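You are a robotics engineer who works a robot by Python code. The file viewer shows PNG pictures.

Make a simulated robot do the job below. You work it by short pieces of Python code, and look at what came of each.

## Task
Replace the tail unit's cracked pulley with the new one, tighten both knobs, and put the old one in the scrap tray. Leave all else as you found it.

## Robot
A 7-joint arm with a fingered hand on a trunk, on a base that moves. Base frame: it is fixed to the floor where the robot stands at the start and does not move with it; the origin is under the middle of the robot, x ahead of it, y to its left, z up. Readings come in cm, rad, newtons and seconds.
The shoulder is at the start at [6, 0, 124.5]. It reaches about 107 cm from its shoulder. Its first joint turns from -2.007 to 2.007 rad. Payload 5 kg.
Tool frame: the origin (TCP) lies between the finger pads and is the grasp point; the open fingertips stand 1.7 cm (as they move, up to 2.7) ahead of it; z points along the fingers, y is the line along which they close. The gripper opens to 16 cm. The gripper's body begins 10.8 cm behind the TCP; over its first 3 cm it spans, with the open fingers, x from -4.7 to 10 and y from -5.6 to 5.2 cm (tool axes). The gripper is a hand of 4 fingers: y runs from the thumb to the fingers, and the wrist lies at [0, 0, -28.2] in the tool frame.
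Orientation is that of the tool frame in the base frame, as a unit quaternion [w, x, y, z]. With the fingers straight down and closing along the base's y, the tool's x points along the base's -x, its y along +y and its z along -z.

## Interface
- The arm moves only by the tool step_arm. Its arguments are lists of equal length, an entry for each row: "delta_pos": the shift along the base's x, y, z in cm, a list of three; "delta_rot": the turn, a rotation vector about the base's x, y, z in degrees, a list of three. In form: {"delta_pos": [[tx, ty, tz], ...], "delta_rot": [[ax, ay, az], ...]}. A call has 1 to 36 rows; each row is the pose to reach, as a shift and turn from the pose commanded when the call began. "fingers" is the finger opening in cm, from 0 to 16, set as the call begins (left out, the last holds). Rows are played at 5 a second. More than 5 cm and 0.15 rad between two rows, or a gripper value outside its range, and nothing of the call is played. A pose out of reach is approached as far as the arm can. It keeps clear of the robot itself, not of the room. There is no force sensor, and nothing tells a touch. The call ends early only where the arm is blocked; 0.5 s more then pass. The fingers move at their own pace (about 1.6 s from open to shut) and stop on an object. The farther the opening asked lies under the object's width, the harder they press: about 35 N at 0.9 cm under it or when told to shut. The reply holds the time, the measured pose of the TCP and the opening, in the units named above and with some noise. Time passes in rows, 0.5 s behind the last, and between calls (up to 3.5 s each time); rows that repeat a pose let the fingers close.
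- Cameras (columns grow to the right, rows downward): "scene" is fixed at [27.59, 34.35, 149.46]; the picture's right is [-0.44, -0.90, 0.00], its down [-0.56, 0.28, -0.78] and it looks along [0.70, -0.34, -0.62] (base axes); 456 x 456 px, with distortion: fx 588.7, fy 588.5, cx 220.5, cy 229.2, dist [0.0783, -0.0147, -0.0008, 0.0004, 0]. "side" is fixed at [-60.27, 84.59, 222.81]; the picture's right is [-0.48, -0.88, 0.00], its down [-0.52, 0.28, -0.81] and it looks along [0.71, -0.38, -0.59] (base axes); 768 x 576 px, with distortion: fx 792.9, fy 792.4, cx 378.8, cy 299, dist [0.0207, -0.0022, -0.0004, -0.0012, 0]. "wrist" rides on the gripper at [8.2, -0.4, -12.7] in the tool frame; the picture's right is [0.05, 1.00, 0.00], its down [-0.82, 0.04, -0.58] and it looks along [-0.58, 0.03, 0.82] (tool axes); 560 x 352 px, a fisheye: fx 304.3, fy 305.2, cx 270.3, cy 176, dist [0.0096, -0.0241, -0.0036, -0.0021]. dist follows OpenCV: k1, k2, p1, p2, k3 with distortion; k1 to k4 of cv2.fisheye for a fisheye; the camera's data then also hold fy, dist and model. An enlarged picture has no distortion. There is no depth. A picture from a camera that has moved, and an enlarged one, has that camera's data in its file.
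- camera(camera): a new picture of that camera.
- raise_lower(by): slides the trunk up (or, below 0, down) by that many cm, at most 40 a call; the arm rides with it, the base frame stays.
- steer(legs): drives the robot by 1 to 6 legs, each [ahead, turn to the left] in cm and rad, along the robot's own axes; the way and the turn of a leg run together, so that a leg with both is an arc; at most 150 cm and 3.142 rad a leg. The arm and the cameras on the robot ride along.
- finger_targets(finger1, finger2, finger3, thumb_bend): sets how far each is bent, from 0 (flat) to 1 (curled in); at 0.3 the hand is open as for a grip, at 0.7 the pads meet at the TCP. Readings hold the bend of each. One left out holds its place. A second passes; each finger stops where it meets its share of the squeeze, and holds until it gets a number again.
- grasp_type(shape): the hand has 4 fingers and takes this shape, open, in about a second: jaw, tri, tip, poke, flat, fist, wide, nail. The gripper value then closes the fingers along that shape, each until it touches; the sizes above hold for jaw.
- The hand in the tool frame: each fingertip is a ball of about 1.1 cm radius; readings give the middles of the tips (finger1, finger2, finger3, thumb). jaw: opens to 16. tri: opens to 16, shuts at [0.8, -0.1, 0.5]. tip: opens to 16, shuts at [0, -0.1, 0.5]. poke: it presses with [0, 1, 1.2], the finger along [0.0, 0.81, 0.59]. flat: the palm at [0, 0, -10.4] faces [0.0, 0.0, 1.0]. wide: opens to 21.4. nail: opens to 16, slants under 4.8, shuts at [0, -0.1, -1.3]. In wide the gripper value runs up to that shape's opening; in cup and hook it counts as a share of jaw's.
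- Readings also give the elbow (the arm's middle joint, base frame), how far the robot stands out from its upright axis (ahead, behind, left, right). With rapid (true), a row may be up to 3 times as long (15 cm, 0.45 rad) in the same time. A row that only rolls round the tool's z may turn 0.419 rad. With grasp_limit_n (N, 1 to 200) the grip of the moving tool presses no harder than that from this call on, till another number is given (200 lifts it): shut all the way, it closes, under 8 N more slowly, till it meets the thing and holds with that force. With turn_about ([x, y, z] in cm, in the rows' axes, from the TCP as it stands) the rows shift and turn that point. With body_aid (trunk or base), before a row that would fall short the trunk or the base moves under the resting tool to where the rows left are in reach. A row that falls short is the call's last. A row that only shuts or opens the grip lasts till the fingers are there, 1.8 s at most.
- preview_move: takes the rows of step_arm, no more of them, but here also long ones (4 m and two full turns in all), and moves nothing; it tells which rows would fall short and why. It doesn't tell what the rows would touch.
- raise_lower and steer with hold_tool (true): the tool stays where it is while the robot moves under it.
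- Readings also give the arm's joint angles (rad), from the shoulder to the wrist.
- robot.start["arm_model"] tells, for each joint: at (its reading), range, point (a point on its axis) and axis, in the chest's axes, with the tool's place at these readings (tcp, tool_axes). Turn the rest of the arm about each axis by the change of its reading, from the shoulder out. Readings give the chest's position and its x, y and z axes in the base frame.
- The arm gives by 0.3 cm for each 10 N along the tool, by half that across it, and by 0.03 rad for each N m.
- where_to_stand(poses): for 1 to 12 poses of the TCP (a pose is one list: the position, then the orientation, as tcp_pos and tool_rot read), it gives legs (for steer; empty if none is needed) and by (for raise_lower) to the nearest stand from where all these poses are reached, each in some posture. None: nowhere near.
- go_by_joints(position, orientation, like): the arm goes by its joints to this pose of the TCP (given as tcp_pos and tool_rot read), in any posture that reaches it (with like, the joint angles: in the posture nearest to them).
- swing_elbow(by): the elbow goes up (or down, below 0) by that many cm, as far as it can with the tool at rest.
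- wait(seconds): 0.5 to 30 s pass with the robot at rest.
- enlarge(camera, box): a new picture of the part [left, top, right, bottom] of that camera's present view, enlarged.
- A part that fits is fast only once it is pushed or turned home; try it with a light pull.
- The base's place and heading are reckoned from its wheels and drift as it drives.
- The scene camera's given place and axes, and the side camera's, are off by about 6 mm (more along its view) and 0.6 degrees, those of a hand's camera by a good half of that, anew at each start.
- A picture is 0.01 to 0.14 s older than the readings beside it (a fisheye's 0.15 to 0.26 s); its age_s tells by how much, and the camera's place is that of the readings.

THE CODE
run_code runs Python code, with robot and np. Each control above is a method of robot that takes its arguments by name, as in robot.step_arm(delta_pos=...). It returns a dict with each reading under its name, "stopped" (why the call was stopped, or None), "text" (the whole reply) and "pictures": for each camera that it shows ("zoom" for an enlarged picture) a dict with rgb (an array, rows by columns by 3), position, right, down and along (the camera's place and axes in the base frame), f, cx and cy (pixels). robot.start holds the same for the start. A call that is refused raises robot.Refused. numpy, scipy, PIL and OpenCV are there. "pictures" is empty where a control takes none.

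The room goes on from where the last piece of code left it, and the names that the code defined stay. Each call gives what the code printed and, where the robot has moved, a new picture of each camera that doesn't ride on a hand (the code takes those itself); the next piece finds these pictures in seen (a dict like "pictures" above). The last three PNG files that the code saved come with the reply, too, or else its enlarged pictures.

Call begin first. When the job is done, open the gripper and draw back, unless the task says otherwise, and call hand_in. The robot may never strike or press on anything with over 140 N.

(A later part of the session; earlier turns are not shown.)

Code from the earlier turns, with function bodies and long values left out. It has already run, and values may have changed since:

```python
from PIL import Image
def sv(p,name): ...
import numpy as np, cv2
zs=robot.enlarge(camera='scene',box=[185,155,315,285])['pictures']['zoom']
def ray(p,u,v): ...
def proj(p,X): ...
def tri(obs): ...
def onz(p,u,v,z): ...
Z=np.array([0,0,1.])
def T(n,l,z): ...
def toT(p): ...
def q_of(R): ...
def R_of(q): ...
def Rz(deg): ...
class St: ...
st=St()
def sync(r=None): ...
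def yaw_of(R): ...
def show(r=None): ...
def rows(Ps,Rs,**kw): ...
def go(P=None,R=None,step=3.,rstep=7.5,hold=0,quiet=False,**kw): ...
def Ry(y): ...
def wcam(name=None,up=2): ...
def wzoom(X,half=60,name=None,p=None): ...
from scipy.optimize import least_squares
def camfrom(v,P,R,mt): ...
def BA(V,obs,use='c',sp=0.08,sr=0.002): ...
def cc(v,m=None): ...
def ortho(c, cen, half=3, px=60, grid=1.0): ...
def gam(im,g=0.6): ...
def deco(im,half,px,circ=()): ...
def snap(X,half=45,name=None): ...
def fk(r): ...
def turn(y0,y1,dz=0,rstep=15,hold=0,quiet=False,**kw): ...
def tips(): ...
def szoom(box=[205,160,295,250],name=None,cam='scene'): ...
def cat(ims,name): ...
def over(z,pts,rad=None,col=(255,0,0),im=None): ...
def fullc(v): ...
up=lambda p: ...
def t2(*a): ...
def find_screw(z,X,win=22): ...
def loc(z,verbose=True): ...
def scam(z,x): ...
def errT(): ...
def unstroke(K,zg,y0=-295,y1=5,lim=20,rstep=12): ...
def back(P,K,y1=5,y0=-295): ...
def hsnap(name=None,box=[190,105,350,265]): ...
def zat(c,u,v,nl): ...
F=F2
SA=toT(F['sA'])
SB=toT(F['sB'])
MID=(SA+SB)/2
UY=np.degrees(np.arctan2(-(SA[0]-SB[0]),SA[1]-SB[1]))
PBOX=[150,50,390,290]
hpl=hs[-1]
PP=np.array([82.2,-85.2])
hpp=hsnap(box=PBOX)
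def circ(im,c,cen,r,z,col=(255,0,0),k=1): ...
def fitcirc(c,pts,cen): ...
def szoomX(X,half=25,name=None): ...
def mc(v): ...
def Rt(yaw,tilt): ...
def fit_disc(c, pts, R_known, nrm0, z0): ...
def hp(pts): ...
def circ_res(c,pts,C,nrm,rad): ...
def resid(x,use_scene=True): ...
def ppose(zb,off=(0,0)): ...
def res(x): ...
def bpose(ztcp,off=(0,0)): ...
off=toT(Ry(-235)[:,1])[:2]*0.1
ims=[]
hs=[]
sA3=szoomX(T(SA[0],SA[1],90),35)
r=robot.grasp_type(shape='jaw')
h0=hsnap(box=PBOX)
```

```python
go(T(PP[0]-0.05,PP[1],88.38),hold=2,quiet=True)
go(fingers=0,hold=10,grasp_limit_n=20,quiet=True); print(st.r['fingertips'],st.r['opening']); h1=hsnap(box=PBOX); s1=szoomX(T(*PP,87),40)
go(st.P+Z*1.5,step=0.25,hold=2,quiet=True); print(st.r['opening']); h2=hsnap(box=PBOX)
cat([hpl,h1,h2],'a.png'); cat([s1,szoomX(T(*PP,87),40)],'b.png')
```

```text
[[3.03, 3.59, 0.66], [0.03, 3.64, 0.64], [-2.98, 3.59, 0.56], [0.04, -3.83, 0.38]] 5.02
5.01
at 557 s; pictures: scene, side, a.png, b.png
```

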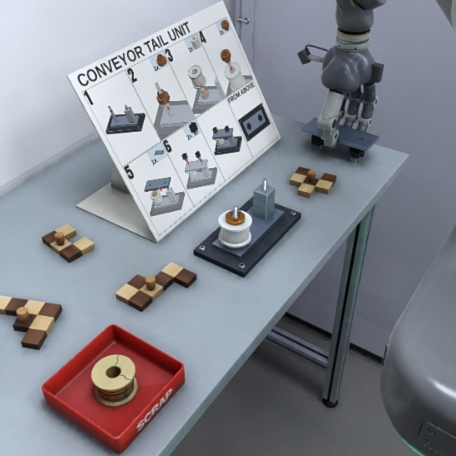

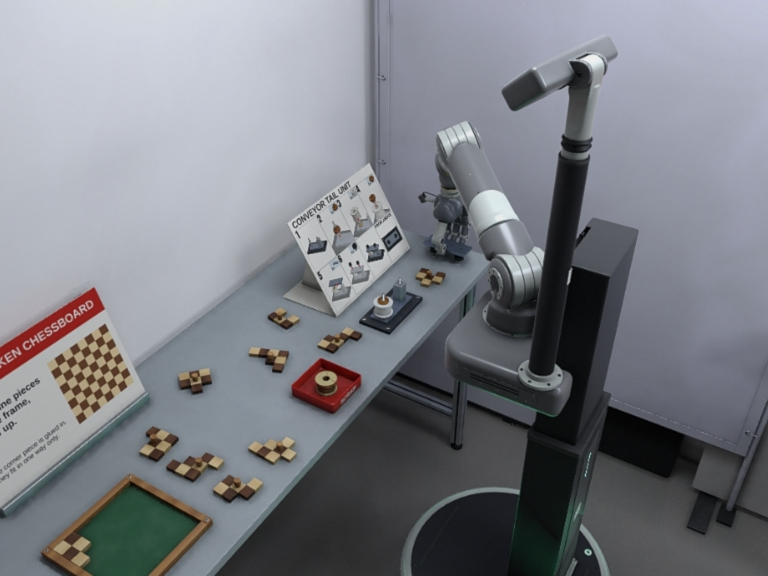

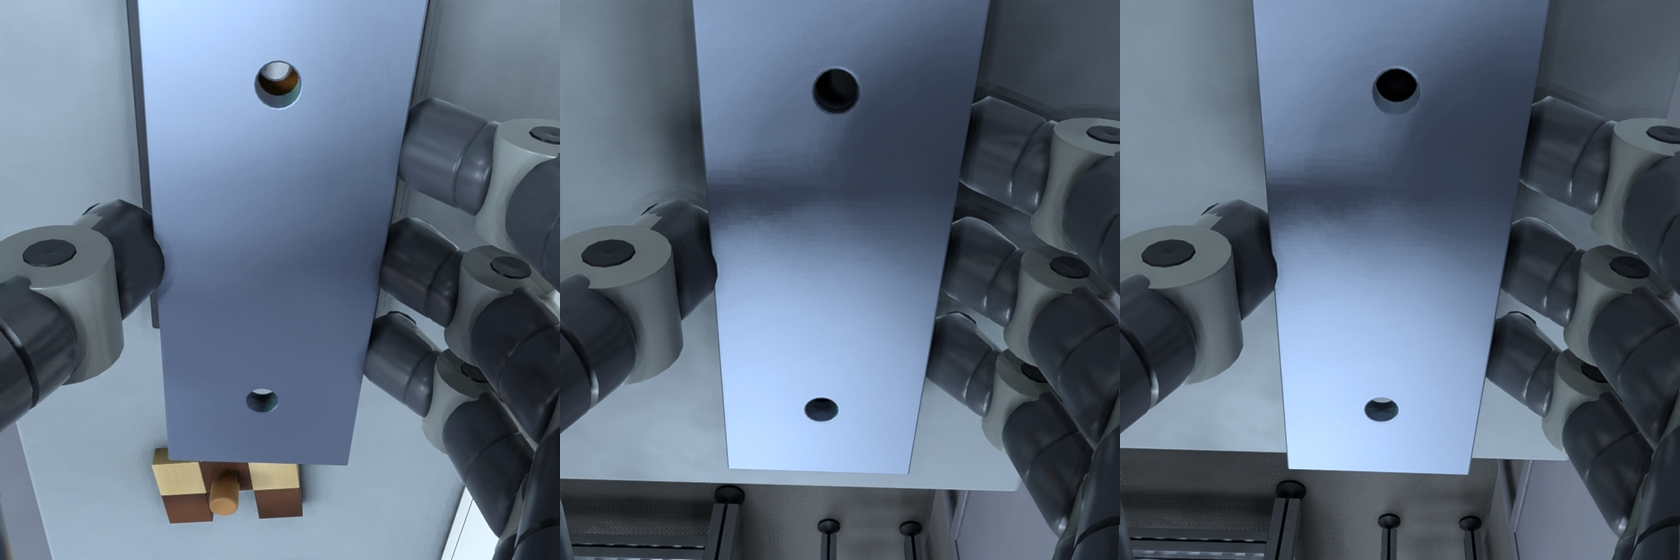

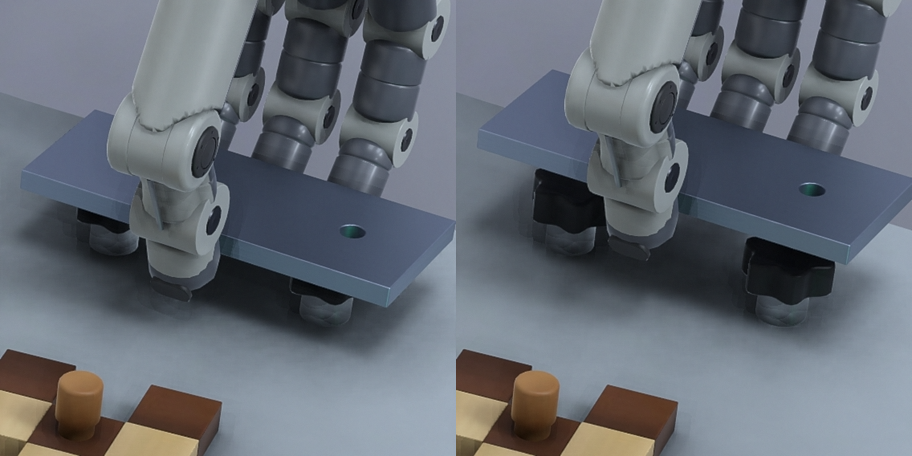

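```python
def holes_tool(h,p1,p2,dist=8.96):
    c=cc(h); R=h['cR']; P=h['cP']
    def at(zt_):
        out=[]
        for u,v in (p1,p2):
            o,d=ray(c,u,v); o=R.T@(o-P); d=R.T@d; out.append(o+d*(zt_-o[2])/d[2])
        return np.array(out)
    z=least_squares(lambda z:[np.linalg.norm(np.diff(at(z[0]),axis=0))-dist],[0.5]).x[0]
    return at(z)
Hr=holes_tool(hpl,(278,84.5),(262,400)); Hn=holes_tool(h2,(276,90.5),(261.5,409.5)); print(Hr,Hn)
mid=Hn.mean(0); dv_=Hn[0]-Hn[1]; a_=np.degrees(np.arctan2(dv_[1],dv_[0])); print(mid,a_, np.degrees(np.arctan2(*(Hr[0]-Hr[1])[[1,0]])))
yawP=-90+UY+a_
def plpose(ztop,off=(0,0),dy=0):
    R=Ry(yawP+dy); return T(MID[0]+off[0],MID[1]+off[1],ztop)-R@mid,R
print(toT(Ry(yawP)@dv_), SA-SB)
go(T(*PP,98),step=1.2,quiet=True); go(T(82.2,-68,100),Ry(-90),step=2,rstep=6,quiet=True)
P,R=plpose(98); go(P,R,step=2,quiet=True); P,R=plpose(95.3); go(P,R,step=0.6,hold=3)
h3=hsnap(box=PBOX); im=gam(h3['rgb'],0.8).copy(); circ(im,cc(h3),SA,0.3,94.06); circ(im,cc(h3),SB,0.3,94.06)
cat([hpl,im],'a.png'); szoomX(T(MID[0],MID[1],93.5),40,'b.png')
```

```text
[[ 4.5   0.01  0.28]
 [-4.46 -0.04  0.28]] [[ 4.49 -0.03 -0.08]
 [-4.47 -0.04 -0.08]]
[ 0.01 -0.03 -0.08] 0.10305986795801844 0.3167283310257982
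[-0.11  8.96  0.  ] [-0.11  8.94 -0.01]
t 566.4 T [ 82.42 -52.05  94.97] yaw -89.2 err [-0.21  0.1  -0.25] rerr [ 0.27 -0.24 -0.01] open 5.01 q [ 0.41  0.58 -0.02  2.02 -0.13  0.63 -0.62] stop None
at 566 s; pictures: scene, side, a.png, b.png
```

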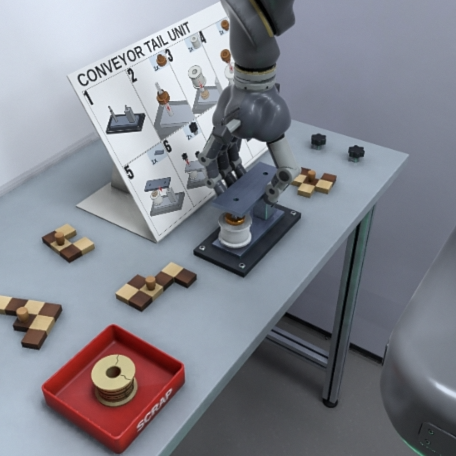

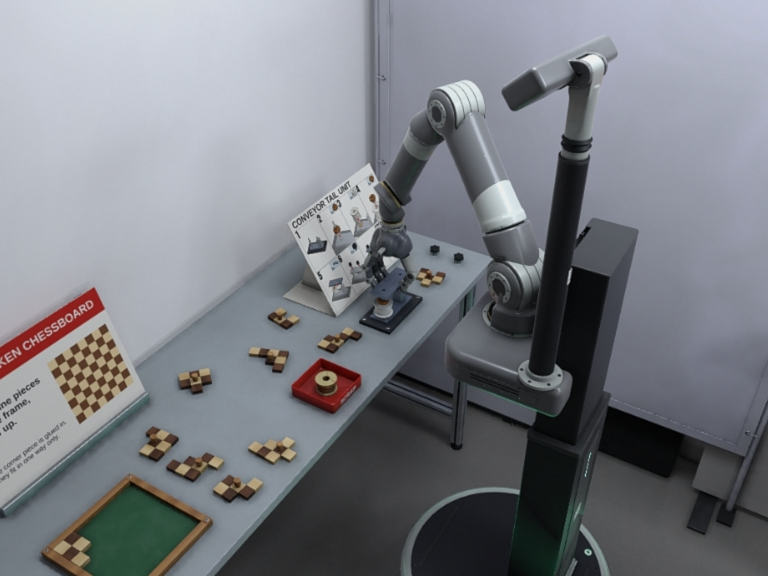

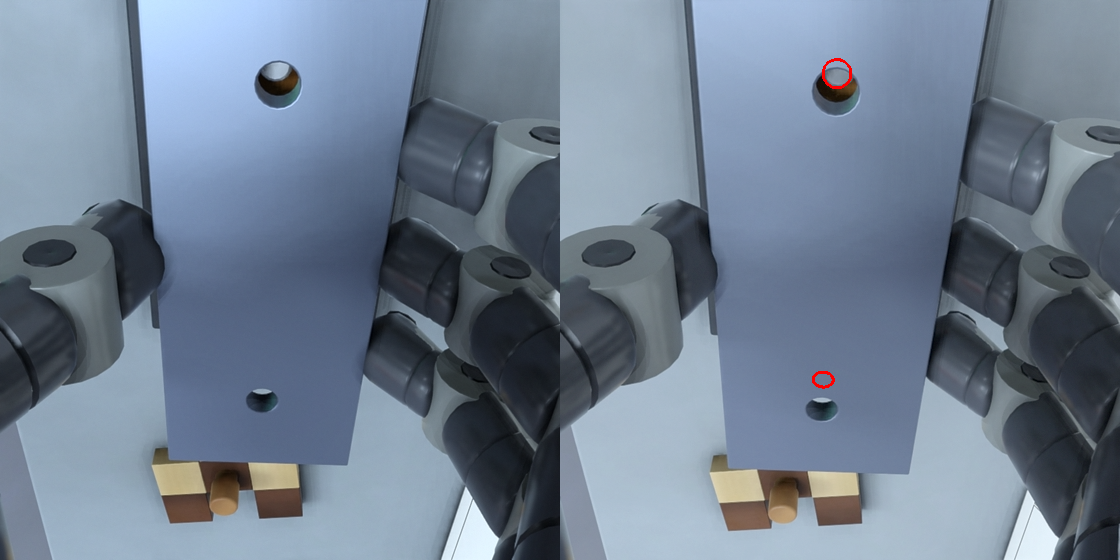

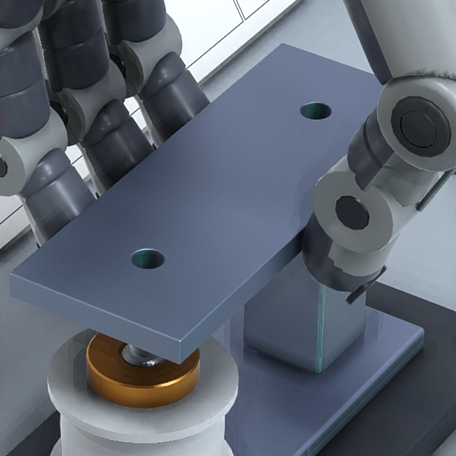

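```python
ims=[];hs=[]
for zt_ in (94.85,94.5,94.1,93.7):
    P,R=plpose(zt_); go(P,R,step=0.15,hold=2,quiet=True); e=errT(); print(zt_,e,st.r['opening'])
    h=hsnap(box=PBOX); im=gam(h['rgb'],0.8).copy(); hs.append(im[:,180:380]); ims.append(szoomX(T(MID[0],MID[1],93.5),40))
    if e[2]>0.12 or st.r['opening']<4.8: break
Image.fromarray(cv2.resize(np.hstack(hs),None,fx=1.6,fy=1.6,interpolation=cv2.INTER_CUBIC)).save('a.png'); cat(ims[-3:],'b.png')
```

```text
94.85 [-0.04  0.08  0.05] 5.01
94.5 [-0.09  0.14  0.09] 4.98
94.1 [ 0.04  0.14 -0.2 ] 4.97
93.7 [-0.01  0.19 -0.05] 4.97
at 571 s; pictures: scene, side, a.png, b.png
```

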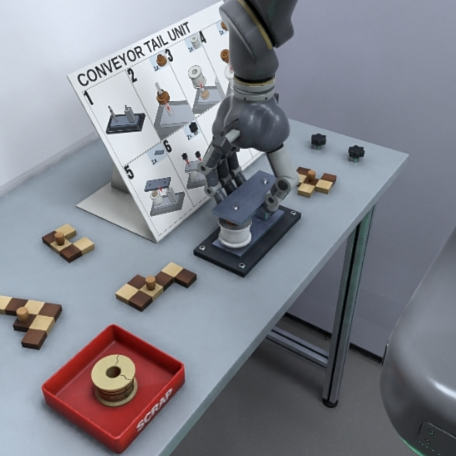

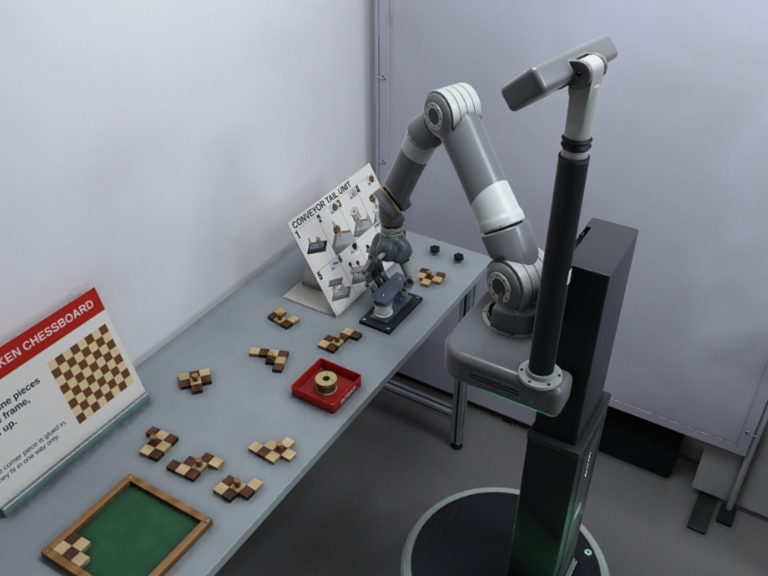

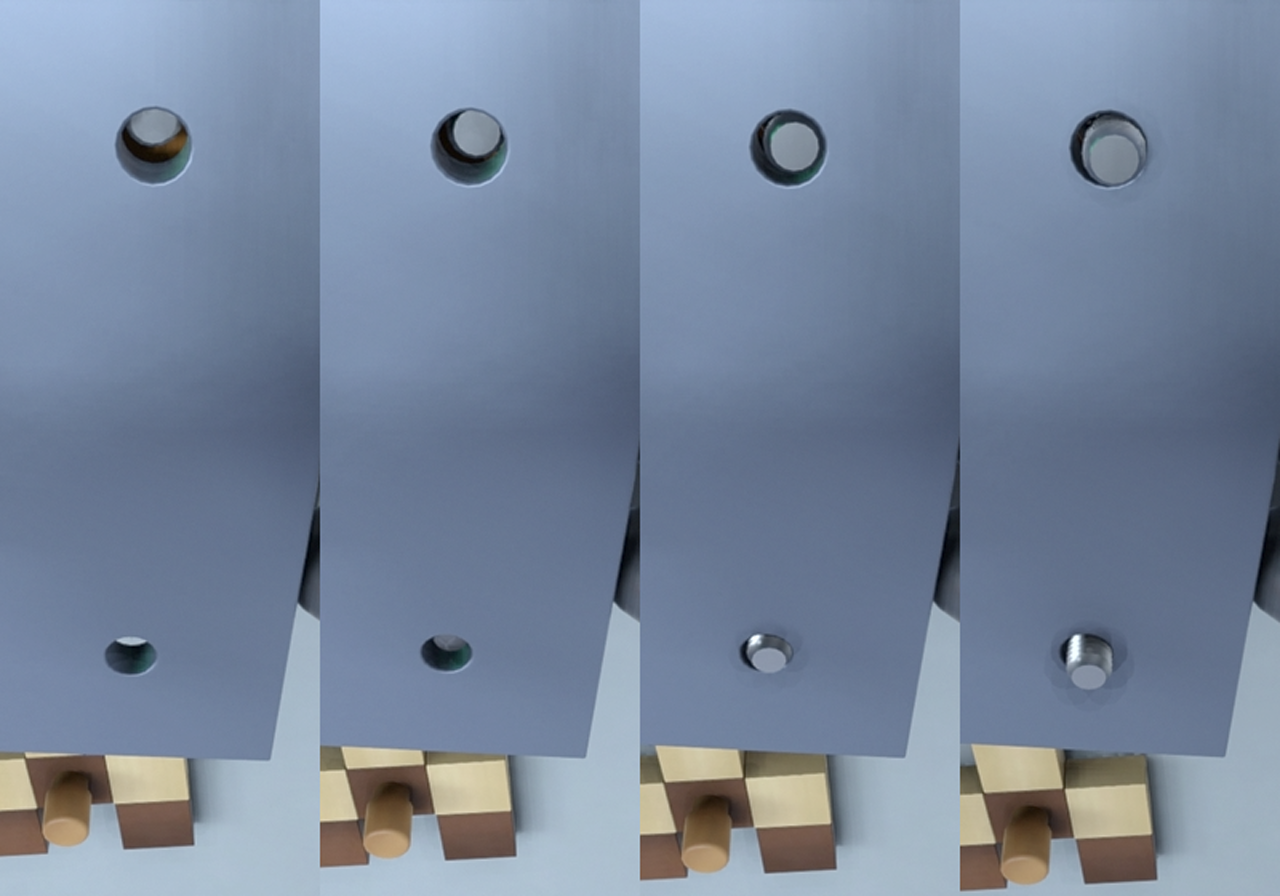

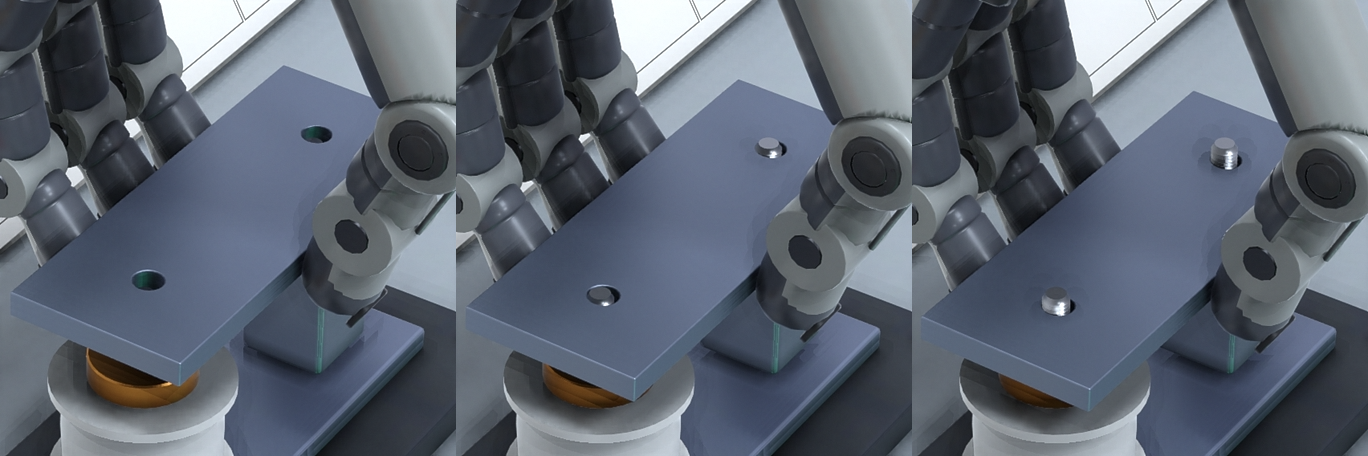

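```python
for zt_ in (93.3,93.0,92.85):
    P,R=plpose(zt_,(0.08,0)); go(P,R,step=0.15,hold=2,quiet=True); e=errT(); print(zt_,e,st.r['opening'])
go(fingers=7.4,hold=5,quiet=True); s1=szoomX(T(MID[0],MID[1],92.5),35)
go(st.P+Z*4,step=0.8,quiet=True); go(T(MID[0],MID[1],101),quiet=True)
go(T(82.2,-70,101),Ry(-180),quiet=True); r=robot.grasp_type(shape='tip'); st.r=r
s2_=szoom([185,155,315,285]); cat([zs,s2_,s1],'a.png')
go(T(86.5,-85,96),fingers=4.7,hold=3,quiet=True); zP=snap(T(82,-85,87),90)
Image.fromarray(deco(gam(ortho(cc(zP),[82,-85,87.1],7.5,50)),7.5,50)).save('b.png')
```

```text
93.3 [-0.1   0.12 -0.22] 4.96
93.0 [-0.1   0.08 -0.15] 4.96
92.85 [-0.36  0.17 -0.02] 4.44
at 584 s; pictures: scene, side, a.png, b.png
```

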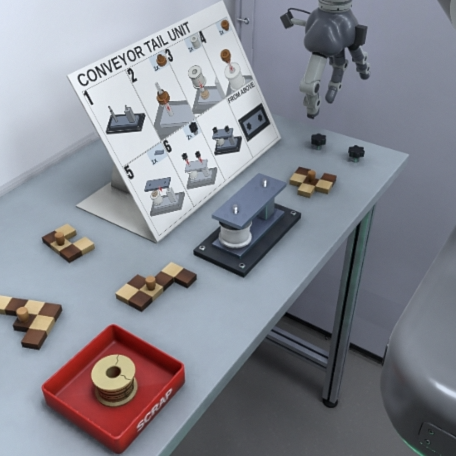

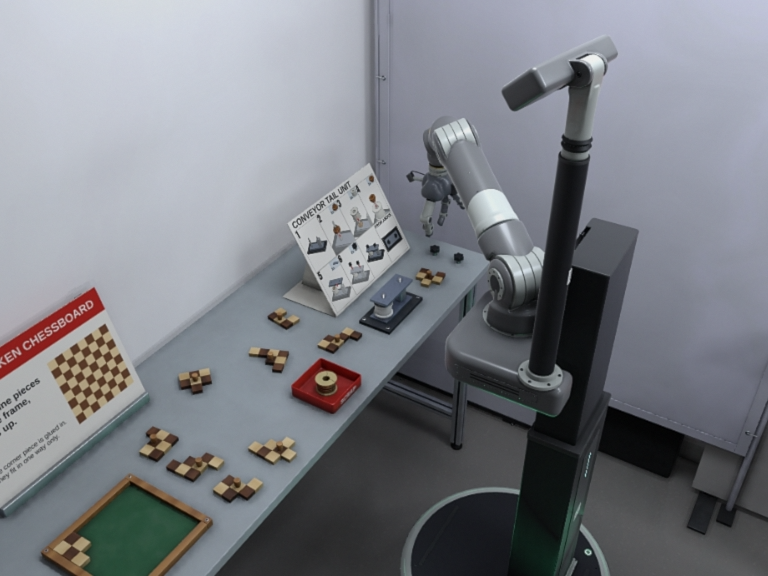

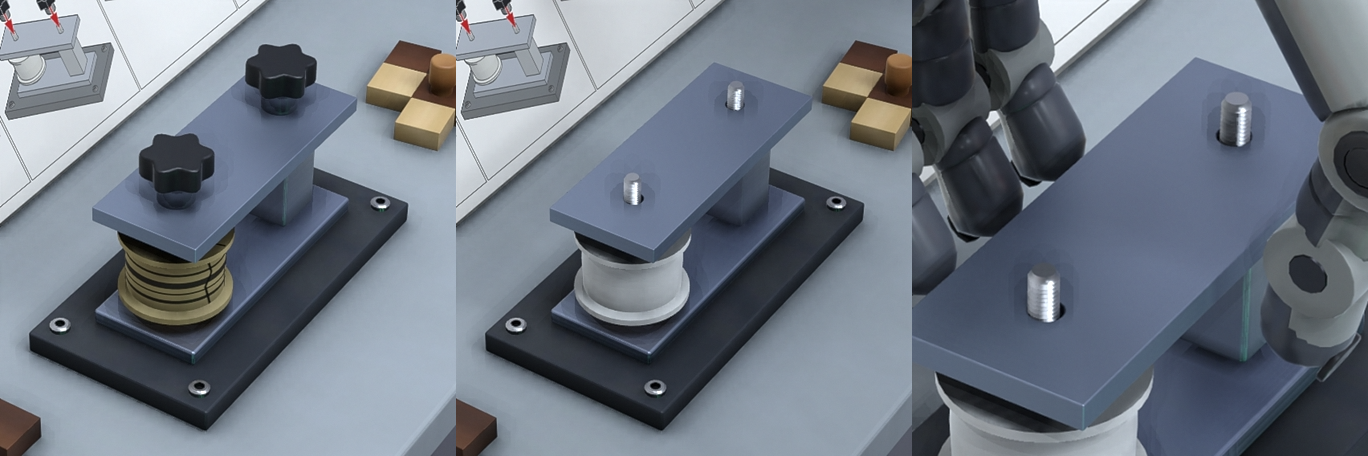

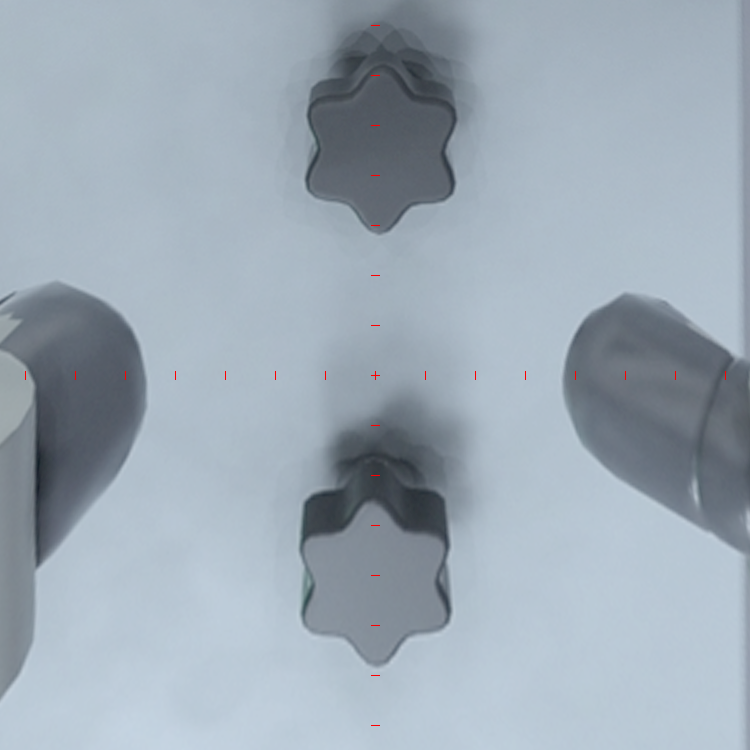

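```python
KBOX=[215,120,315,220]
def pickknob(nl,yaw=-180):
    go(T(*nl,92),Ry(yaw),step=1.5,fingers=4.7,quiet=True); go(T(*nl,87.6),step=0.7,hold=3,quiet=True); h0=hsnap(box=KBOX)
    return h0
h0=pickknob((86.5,-85.15),-181)
im=gam(h0['rgb'],0.6).copy(); circ(im,cc(h0),toT(st.P),1.68,87.05)
sv({'rgb':im},'a.png')
```

```text
at 588 s; pictures: scene, side, a.png
```

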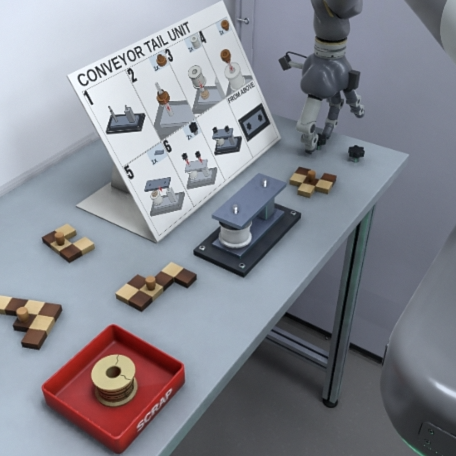

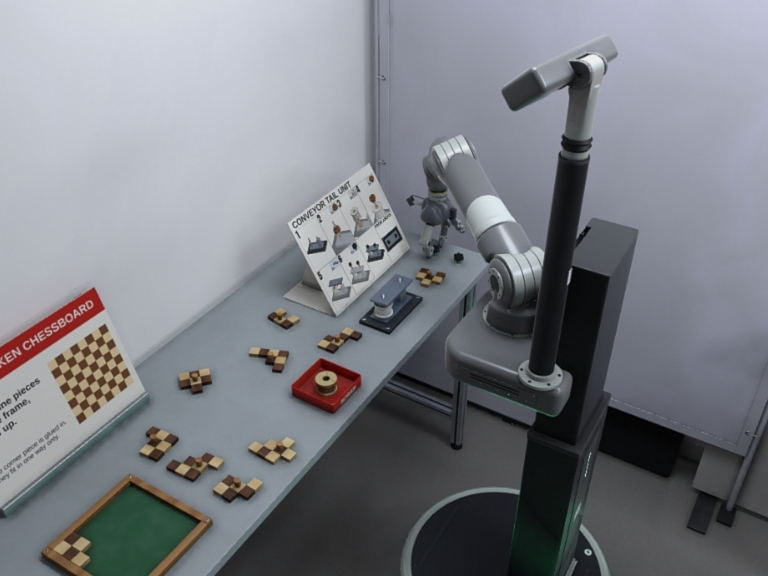

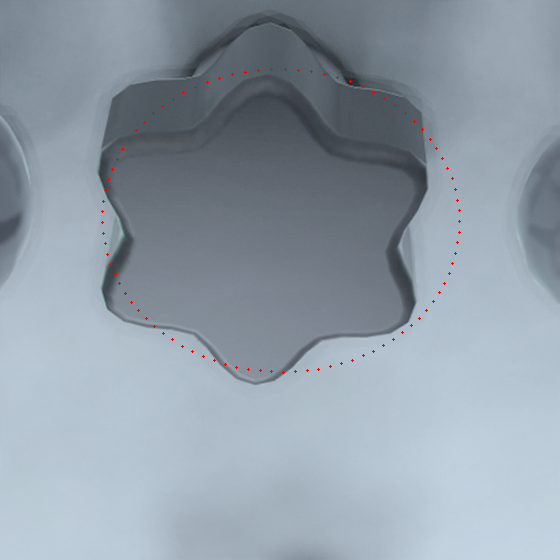

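```python
go(st.P-st.R[:,0]*0.1-st.R[:,1]*0.1,hold=2,quiet=True)
go(fingers=0,hold=6,grasp_limit_n=20,quiet=True); tips(); h1=hsnap(box=KBOX)
go(st.P+Z*2,step=0.4,hold=1,quiet=True); go(T(86.5,-85,101),quiet=True); go(T(SB[0],SB[1],101),Ry(-235),quiet=True,rstep=6)
go(T(SB[0],SB[1],98.3),step=1,hold=3); h2=hsnap(box=[205,80,325,200]); h3=hsnap(box=KBOX); s1=szoomX(T(SB[0],SB[1],95.5),25)
ims=[]
for h in (h1,h3):
    im=gam(h['rgb'],0.6).copy(); circ(im,cc(h),toT(h['cP']),1.68,h['cP'][2]-0.55); ims.append(im)
im=gam(h2['rgb'],0.6).copy(); circ(im,cc(h2),SB,0.3,94.06); ims.append(im)
cat(ims,'a.png'); Image.fromarray(cv2.resize(gam(s1['rgb'],0.7),None,fx=1.5,fy=1.5,interpolation=cv2.INTER_CUBIC)).save('b.png')
```

```text
tips [-0.02, 2.27, 0.63] [-0.03, -2.57, 0.25] open 2.79
t 597.4 T [ 82.68 -56.53  98.06] yaw 125.2 err [ 0.04  0.08 -0.24] rerr [0.16 0.01 0.18] open 2.78 q [-0.02  0.67 -0.67  1.94  0.37  0.87  1.32] stop None
at 597 s; pictures: scene, side, a.png, b.png
```

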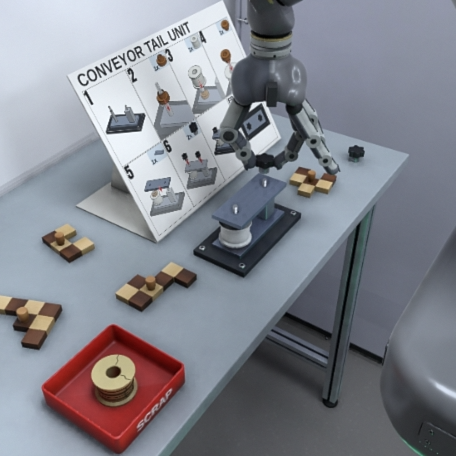

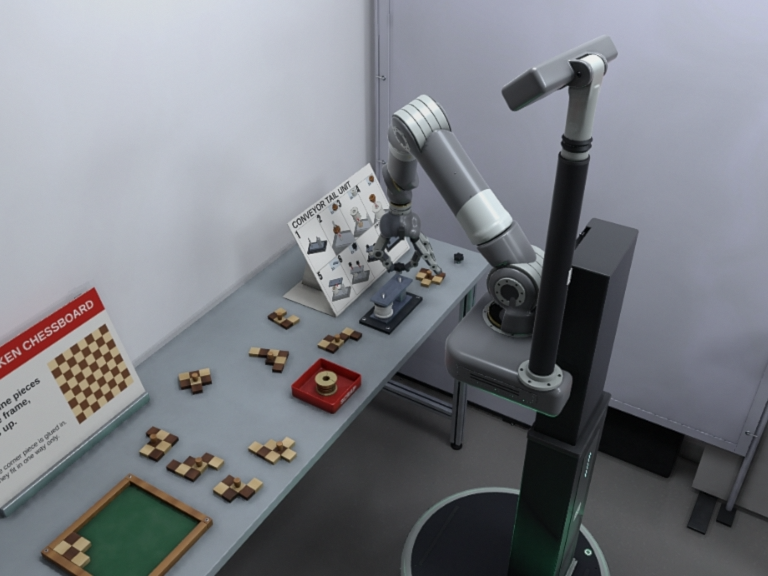

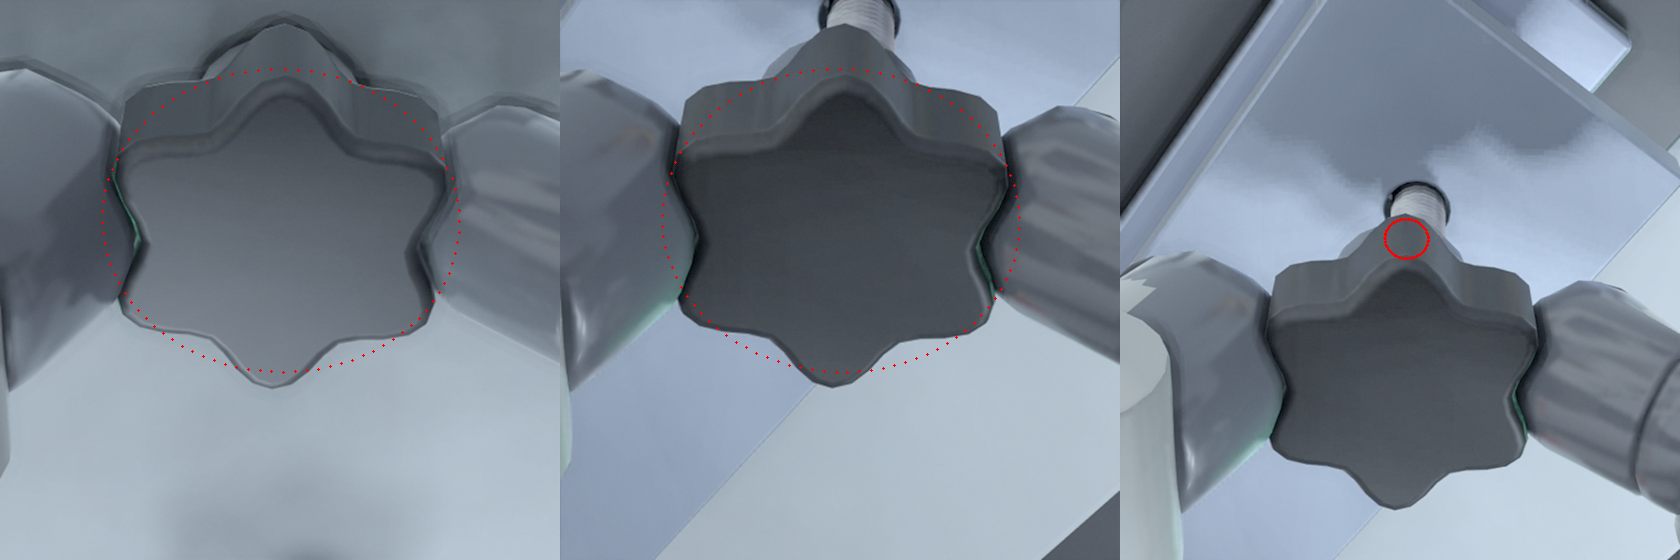

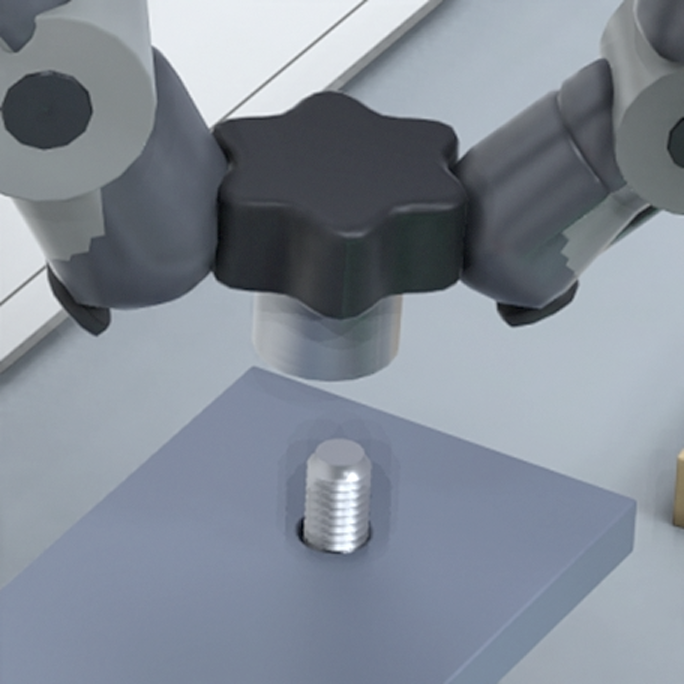

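```python
def locnow():
    z=robot.enlarge(camera='wrist',box=[170,0,400,230])['pictures']['zoom']; z['cP']=st.P.copy(); z['cR']=st.R.copy()
    return loc(z,False),z
Kt=np.array([-0.13,-0.03,0])
tgt=T(SB[0],SB[1],97.35)-st.R@Kt
go(tgt,step=0.3,hold=3,quiet=True)
for i in range(3):
    d,z=locnow(); act=toT(st.P)[:2]+d; err=act-toT(tgt)[:2]; print('off',d,'err',err)
    if np.linalg.norm(err)<0.05: break
    go(st.P-T(err[0],err[1],0)*0.8,hold=3,quiet=True)
s1=szoomX(T(SB[0],SB[1],95),20); h2=hsnap(box=[225,90,315,180]); im=gam(h2['rgb'],0.6).copy()
cat([cv2.resize(gam(s1['rgb'],0.7),(560,560),interpolation=cv2.INTER_CUBIC),im,gam(z['rgb'])],'a.png')
```

```text
off [ 0.12 -0.01] err [ 0.12 -0.01]
off [ 0.15 -0.07] err [ 0.05 -0.06]
off [ 0.14 -0.04] err [0.01 0.01]
at 601 s; pictures: scene, side, a.png
```

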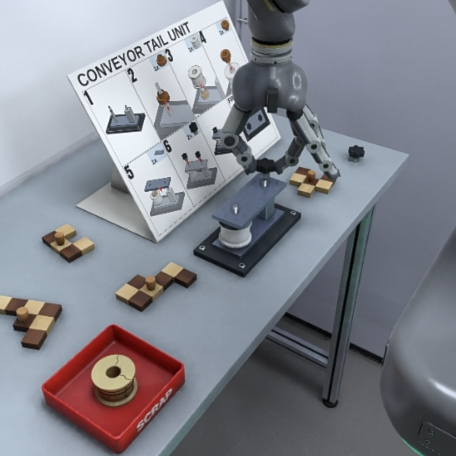

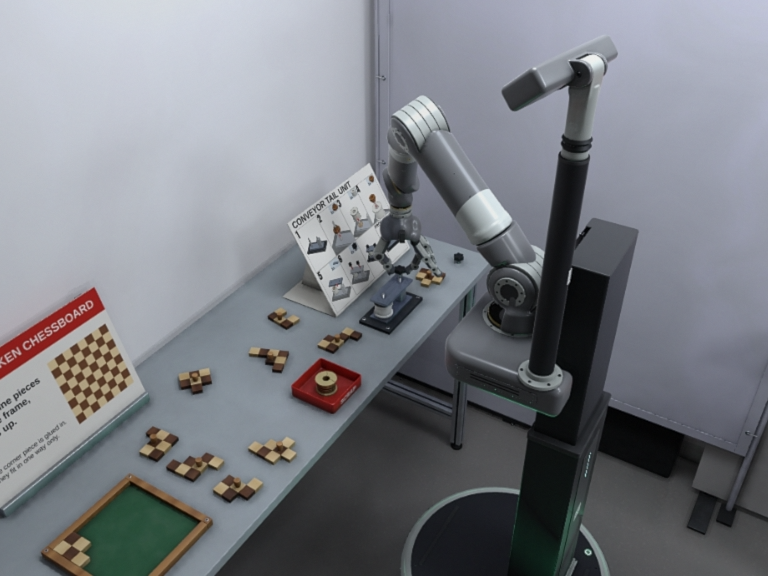

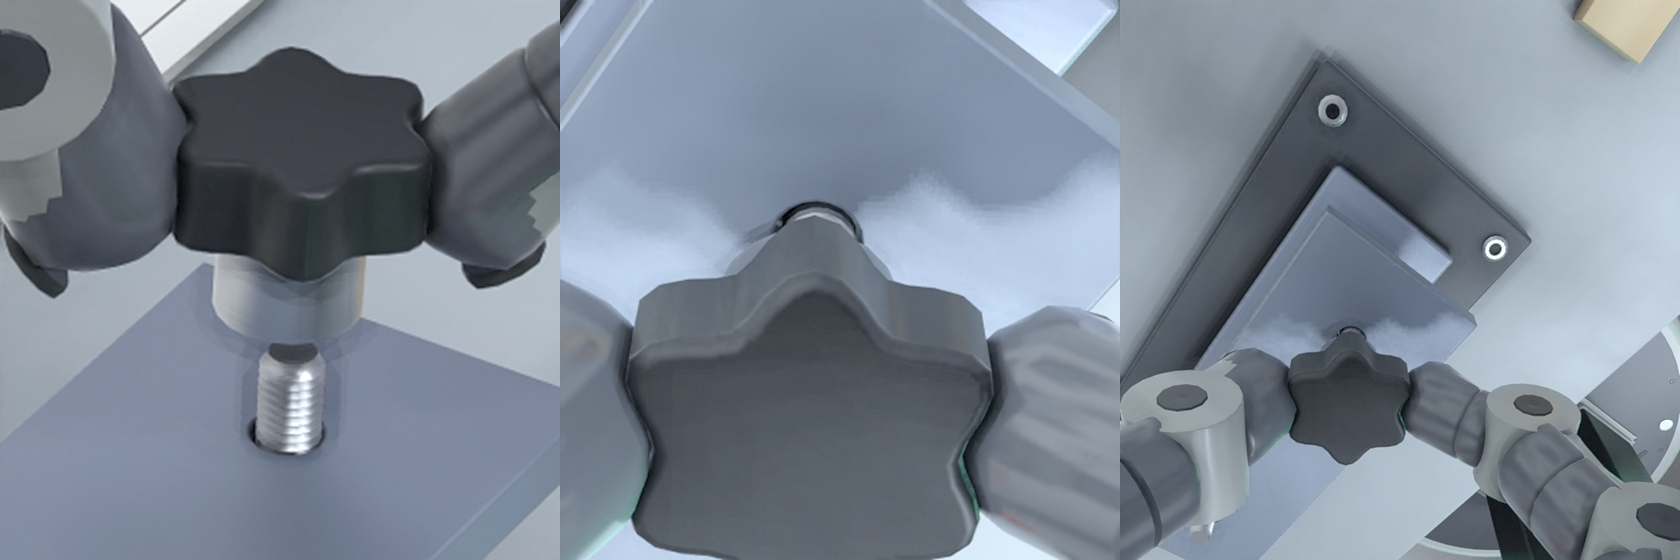

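```python
def shifted(c,d): c=dict(c); c['position']=c['position']+d; return c
hk=hsnap(box=KBOX); d,z=locnow()
cw=shifted(cc(hk),T(d[0],d[1],0))
k=456/560
# scene bias from the stud's tip
us=np.array([293,351])*k; bias=proj(s1,F['sB'])[0]-us; print('bias',bias)
X,e=tri([(cw,279,233),(s1,*(np.array([300,119])*k+bias))]); print('knob top',toT(X),e,'TCP',toT(st.P),d)
print('tool',st.R.T@(X-(st.P+T(d[0],d[1],0))))
print('neck bottom z',zat(s1,*(np.array([287,298])*k+bias),toT(X)))
```

```text
bias [-1.84 -2.19]
knob top [ 82.83 -56.84  97.13] [0.02, 0.02] TCP [ 82.56 -56.68  97.35] [ 0.14 -0.04]
tool [ 0.17 -0.03  0.22]
neck bottom z 94.62795008988418
at 601 s; pictures: 804_zoom.png, 805_zoom.png
```

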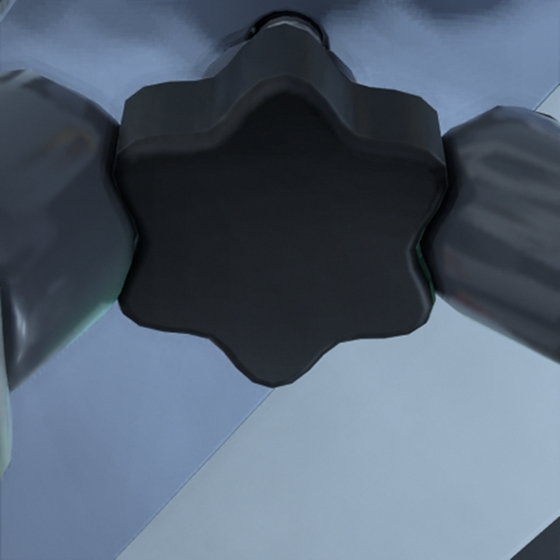

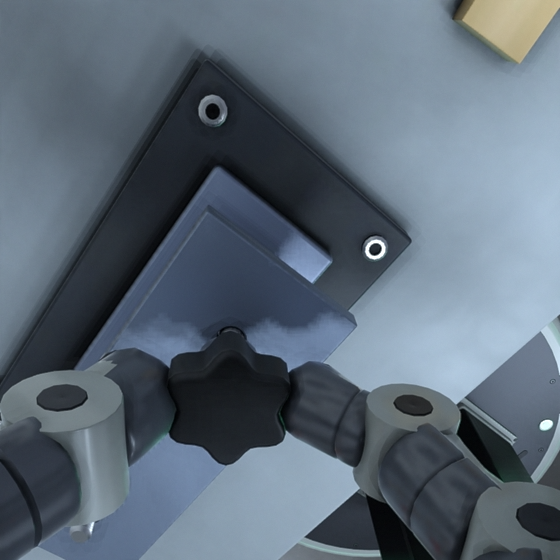

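```python
X,e=tri([(cw,279,238),(s1,*(np.array([300,119])*k+bias))]); Kt=st.R.T@(X-(st.P+T(d[0],d[1],0))); print(Kt)
Kt[1]-=0.03
def servo(tgt,n=3,tol=0.04):
    for i in range(n):
        d,z=locnow(); err=toT(st.P)[:2]+d-toT(tgt)[:2]; print('   off',d,'err',err)
        if np.linalg.norm(err)<tol: break
        go(st.P-T(err[0],err[1],0)*0.9,hold=3,quiet=True)
tgt=T(SB[0],SB[1],97.0)-st.R@(Kt*[1,1,0])
go(tgt-T(d[0],d[1],0),step=0.2,hold=3,quiet=True); servo(tgt)
ims=[gam(szoomX(T(SB[0],SB[1],95),20)['rgb'],0.7)]
for z in (96.7,96.4,96.15):
    P=st.P.copy(); P[2]=z; go(P,step=0.15,hold=2,quiet=True); e=errT(); print(z,e,st.r['opening']); ims.append(gam(szoomX(T(SB[0],SB[1],95),20)['rgb'],0.7))
    if e[2]>0.2: break
cat(ims,'a.png'); cat([gam(hk['rgb']),gam(hsnap(box=KBOX)['rgb'])],'b.png')
```

```text
[ 0.13 -0.03  0.19]
   off [ 0.05 -0.01] err [-0.09  0.04]
   off [-0.02  0.02] err [-0.08  0.04]
   off [-0.    0.12] err [0.01 0.1 ]
96.7 [-0.13  0.06 -0.05] 2.78
96.4 [ 0.03 -0.09 -0.06] 2.78
96.15 [ 0.02 -0.05 -0.15] 2.78
at 608 s; pictures: scene, side, a.png, b.png
```

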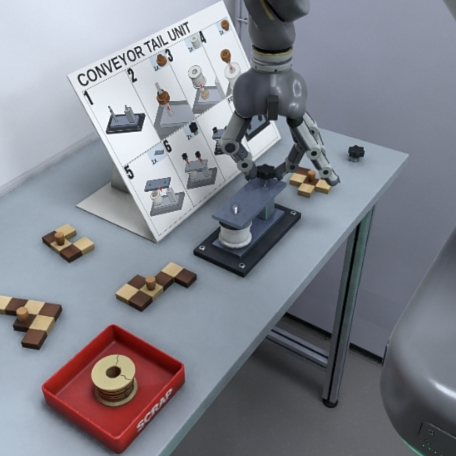

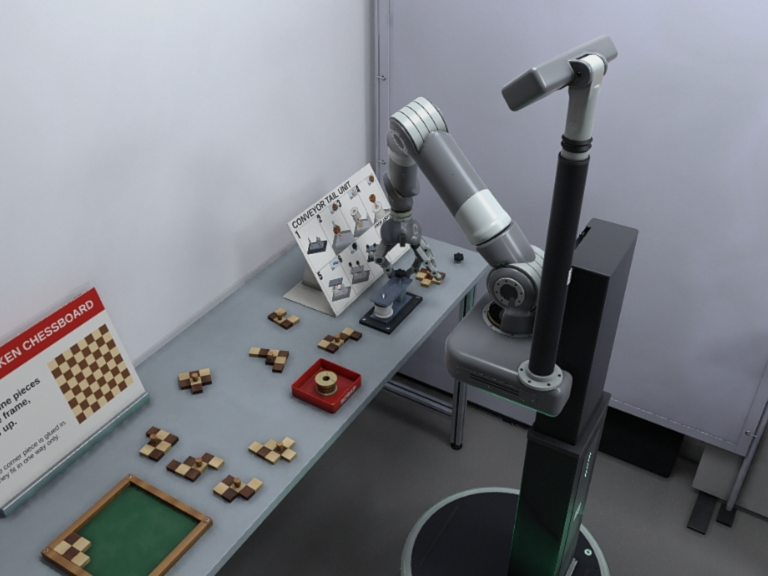

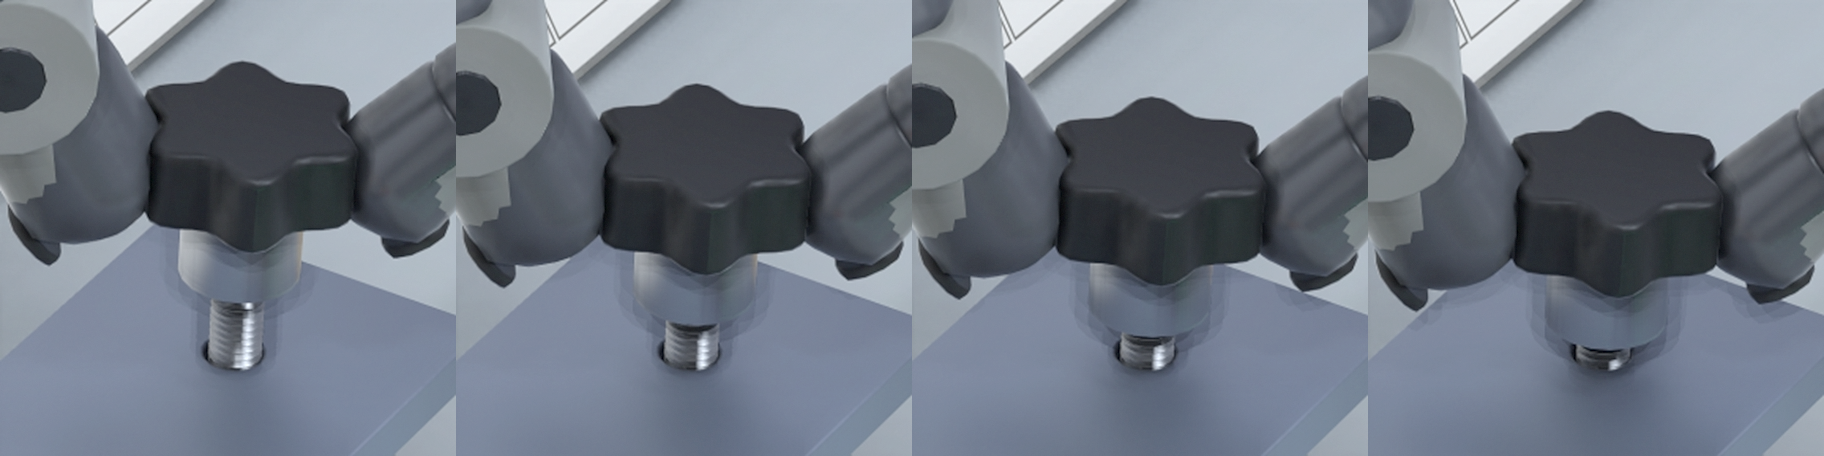

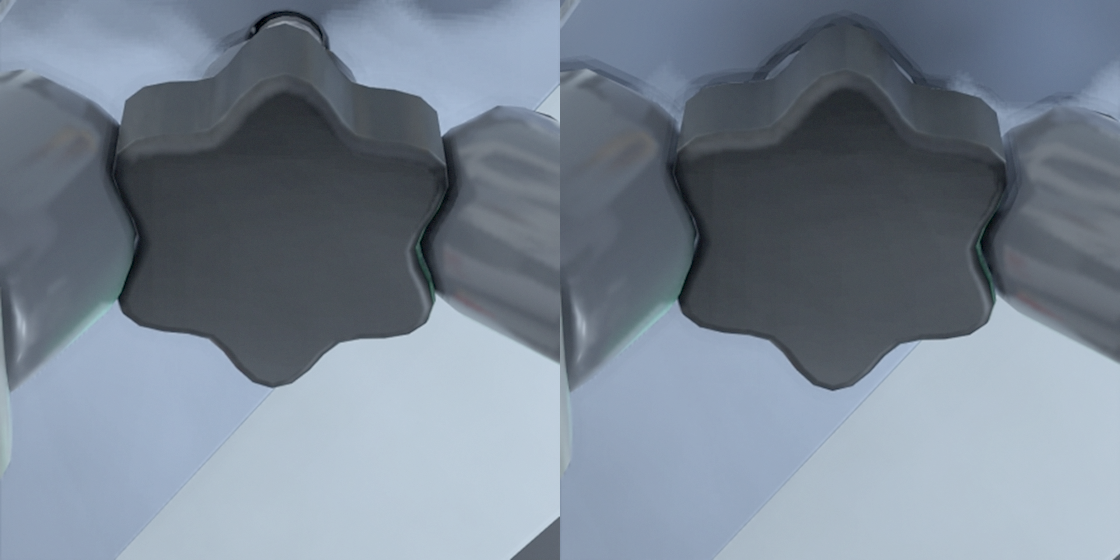

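```python
ims=[]
for z in (95.95,95.8):
    P=st.P.copy(); P[2]=z; go(P,step=0.15,hold=2,quiet=True); e=errT(); print(z,e,st.r['opening']); ims.append(gam(szoomX(T(SB[0],SB[1],95),20)['rgb'],0.7))
turn(-235,-295,rstep=6,hold=2); h1=hsnap(box=KBOX)
go(fingers=4.7,hold=4,quiet=True); go(T(SB[0],SB[1],96.3),quiet=True); turn(-295,-235,hold=2,quiet=True)
ims.append(gam(szoomX(T(SB[0],SB[1],95),20)['rgb'],0.7)); cat(ims,'a.png'); cat([gam(h1['rgb']),gam(hsnap(box=KBOX)['rgb'])],'b.png')
```

```text
95.95 [-0.11  0.08 -0.07] 2.74
95.8 [-0.13  0.07  0.06] 2.77
t 611.6 T [ 82.37 -56.62  95.93] yaw 64.8 err [-0.15  0.03  0.13] rerr [-0.04 -0.25 -0.22] open 2.77 q [-0.19  0.82 -0.89  1.96  0.64  0.95  2.13] stop None
at 616 s; pictures: scene, side, a.png, b.png
```

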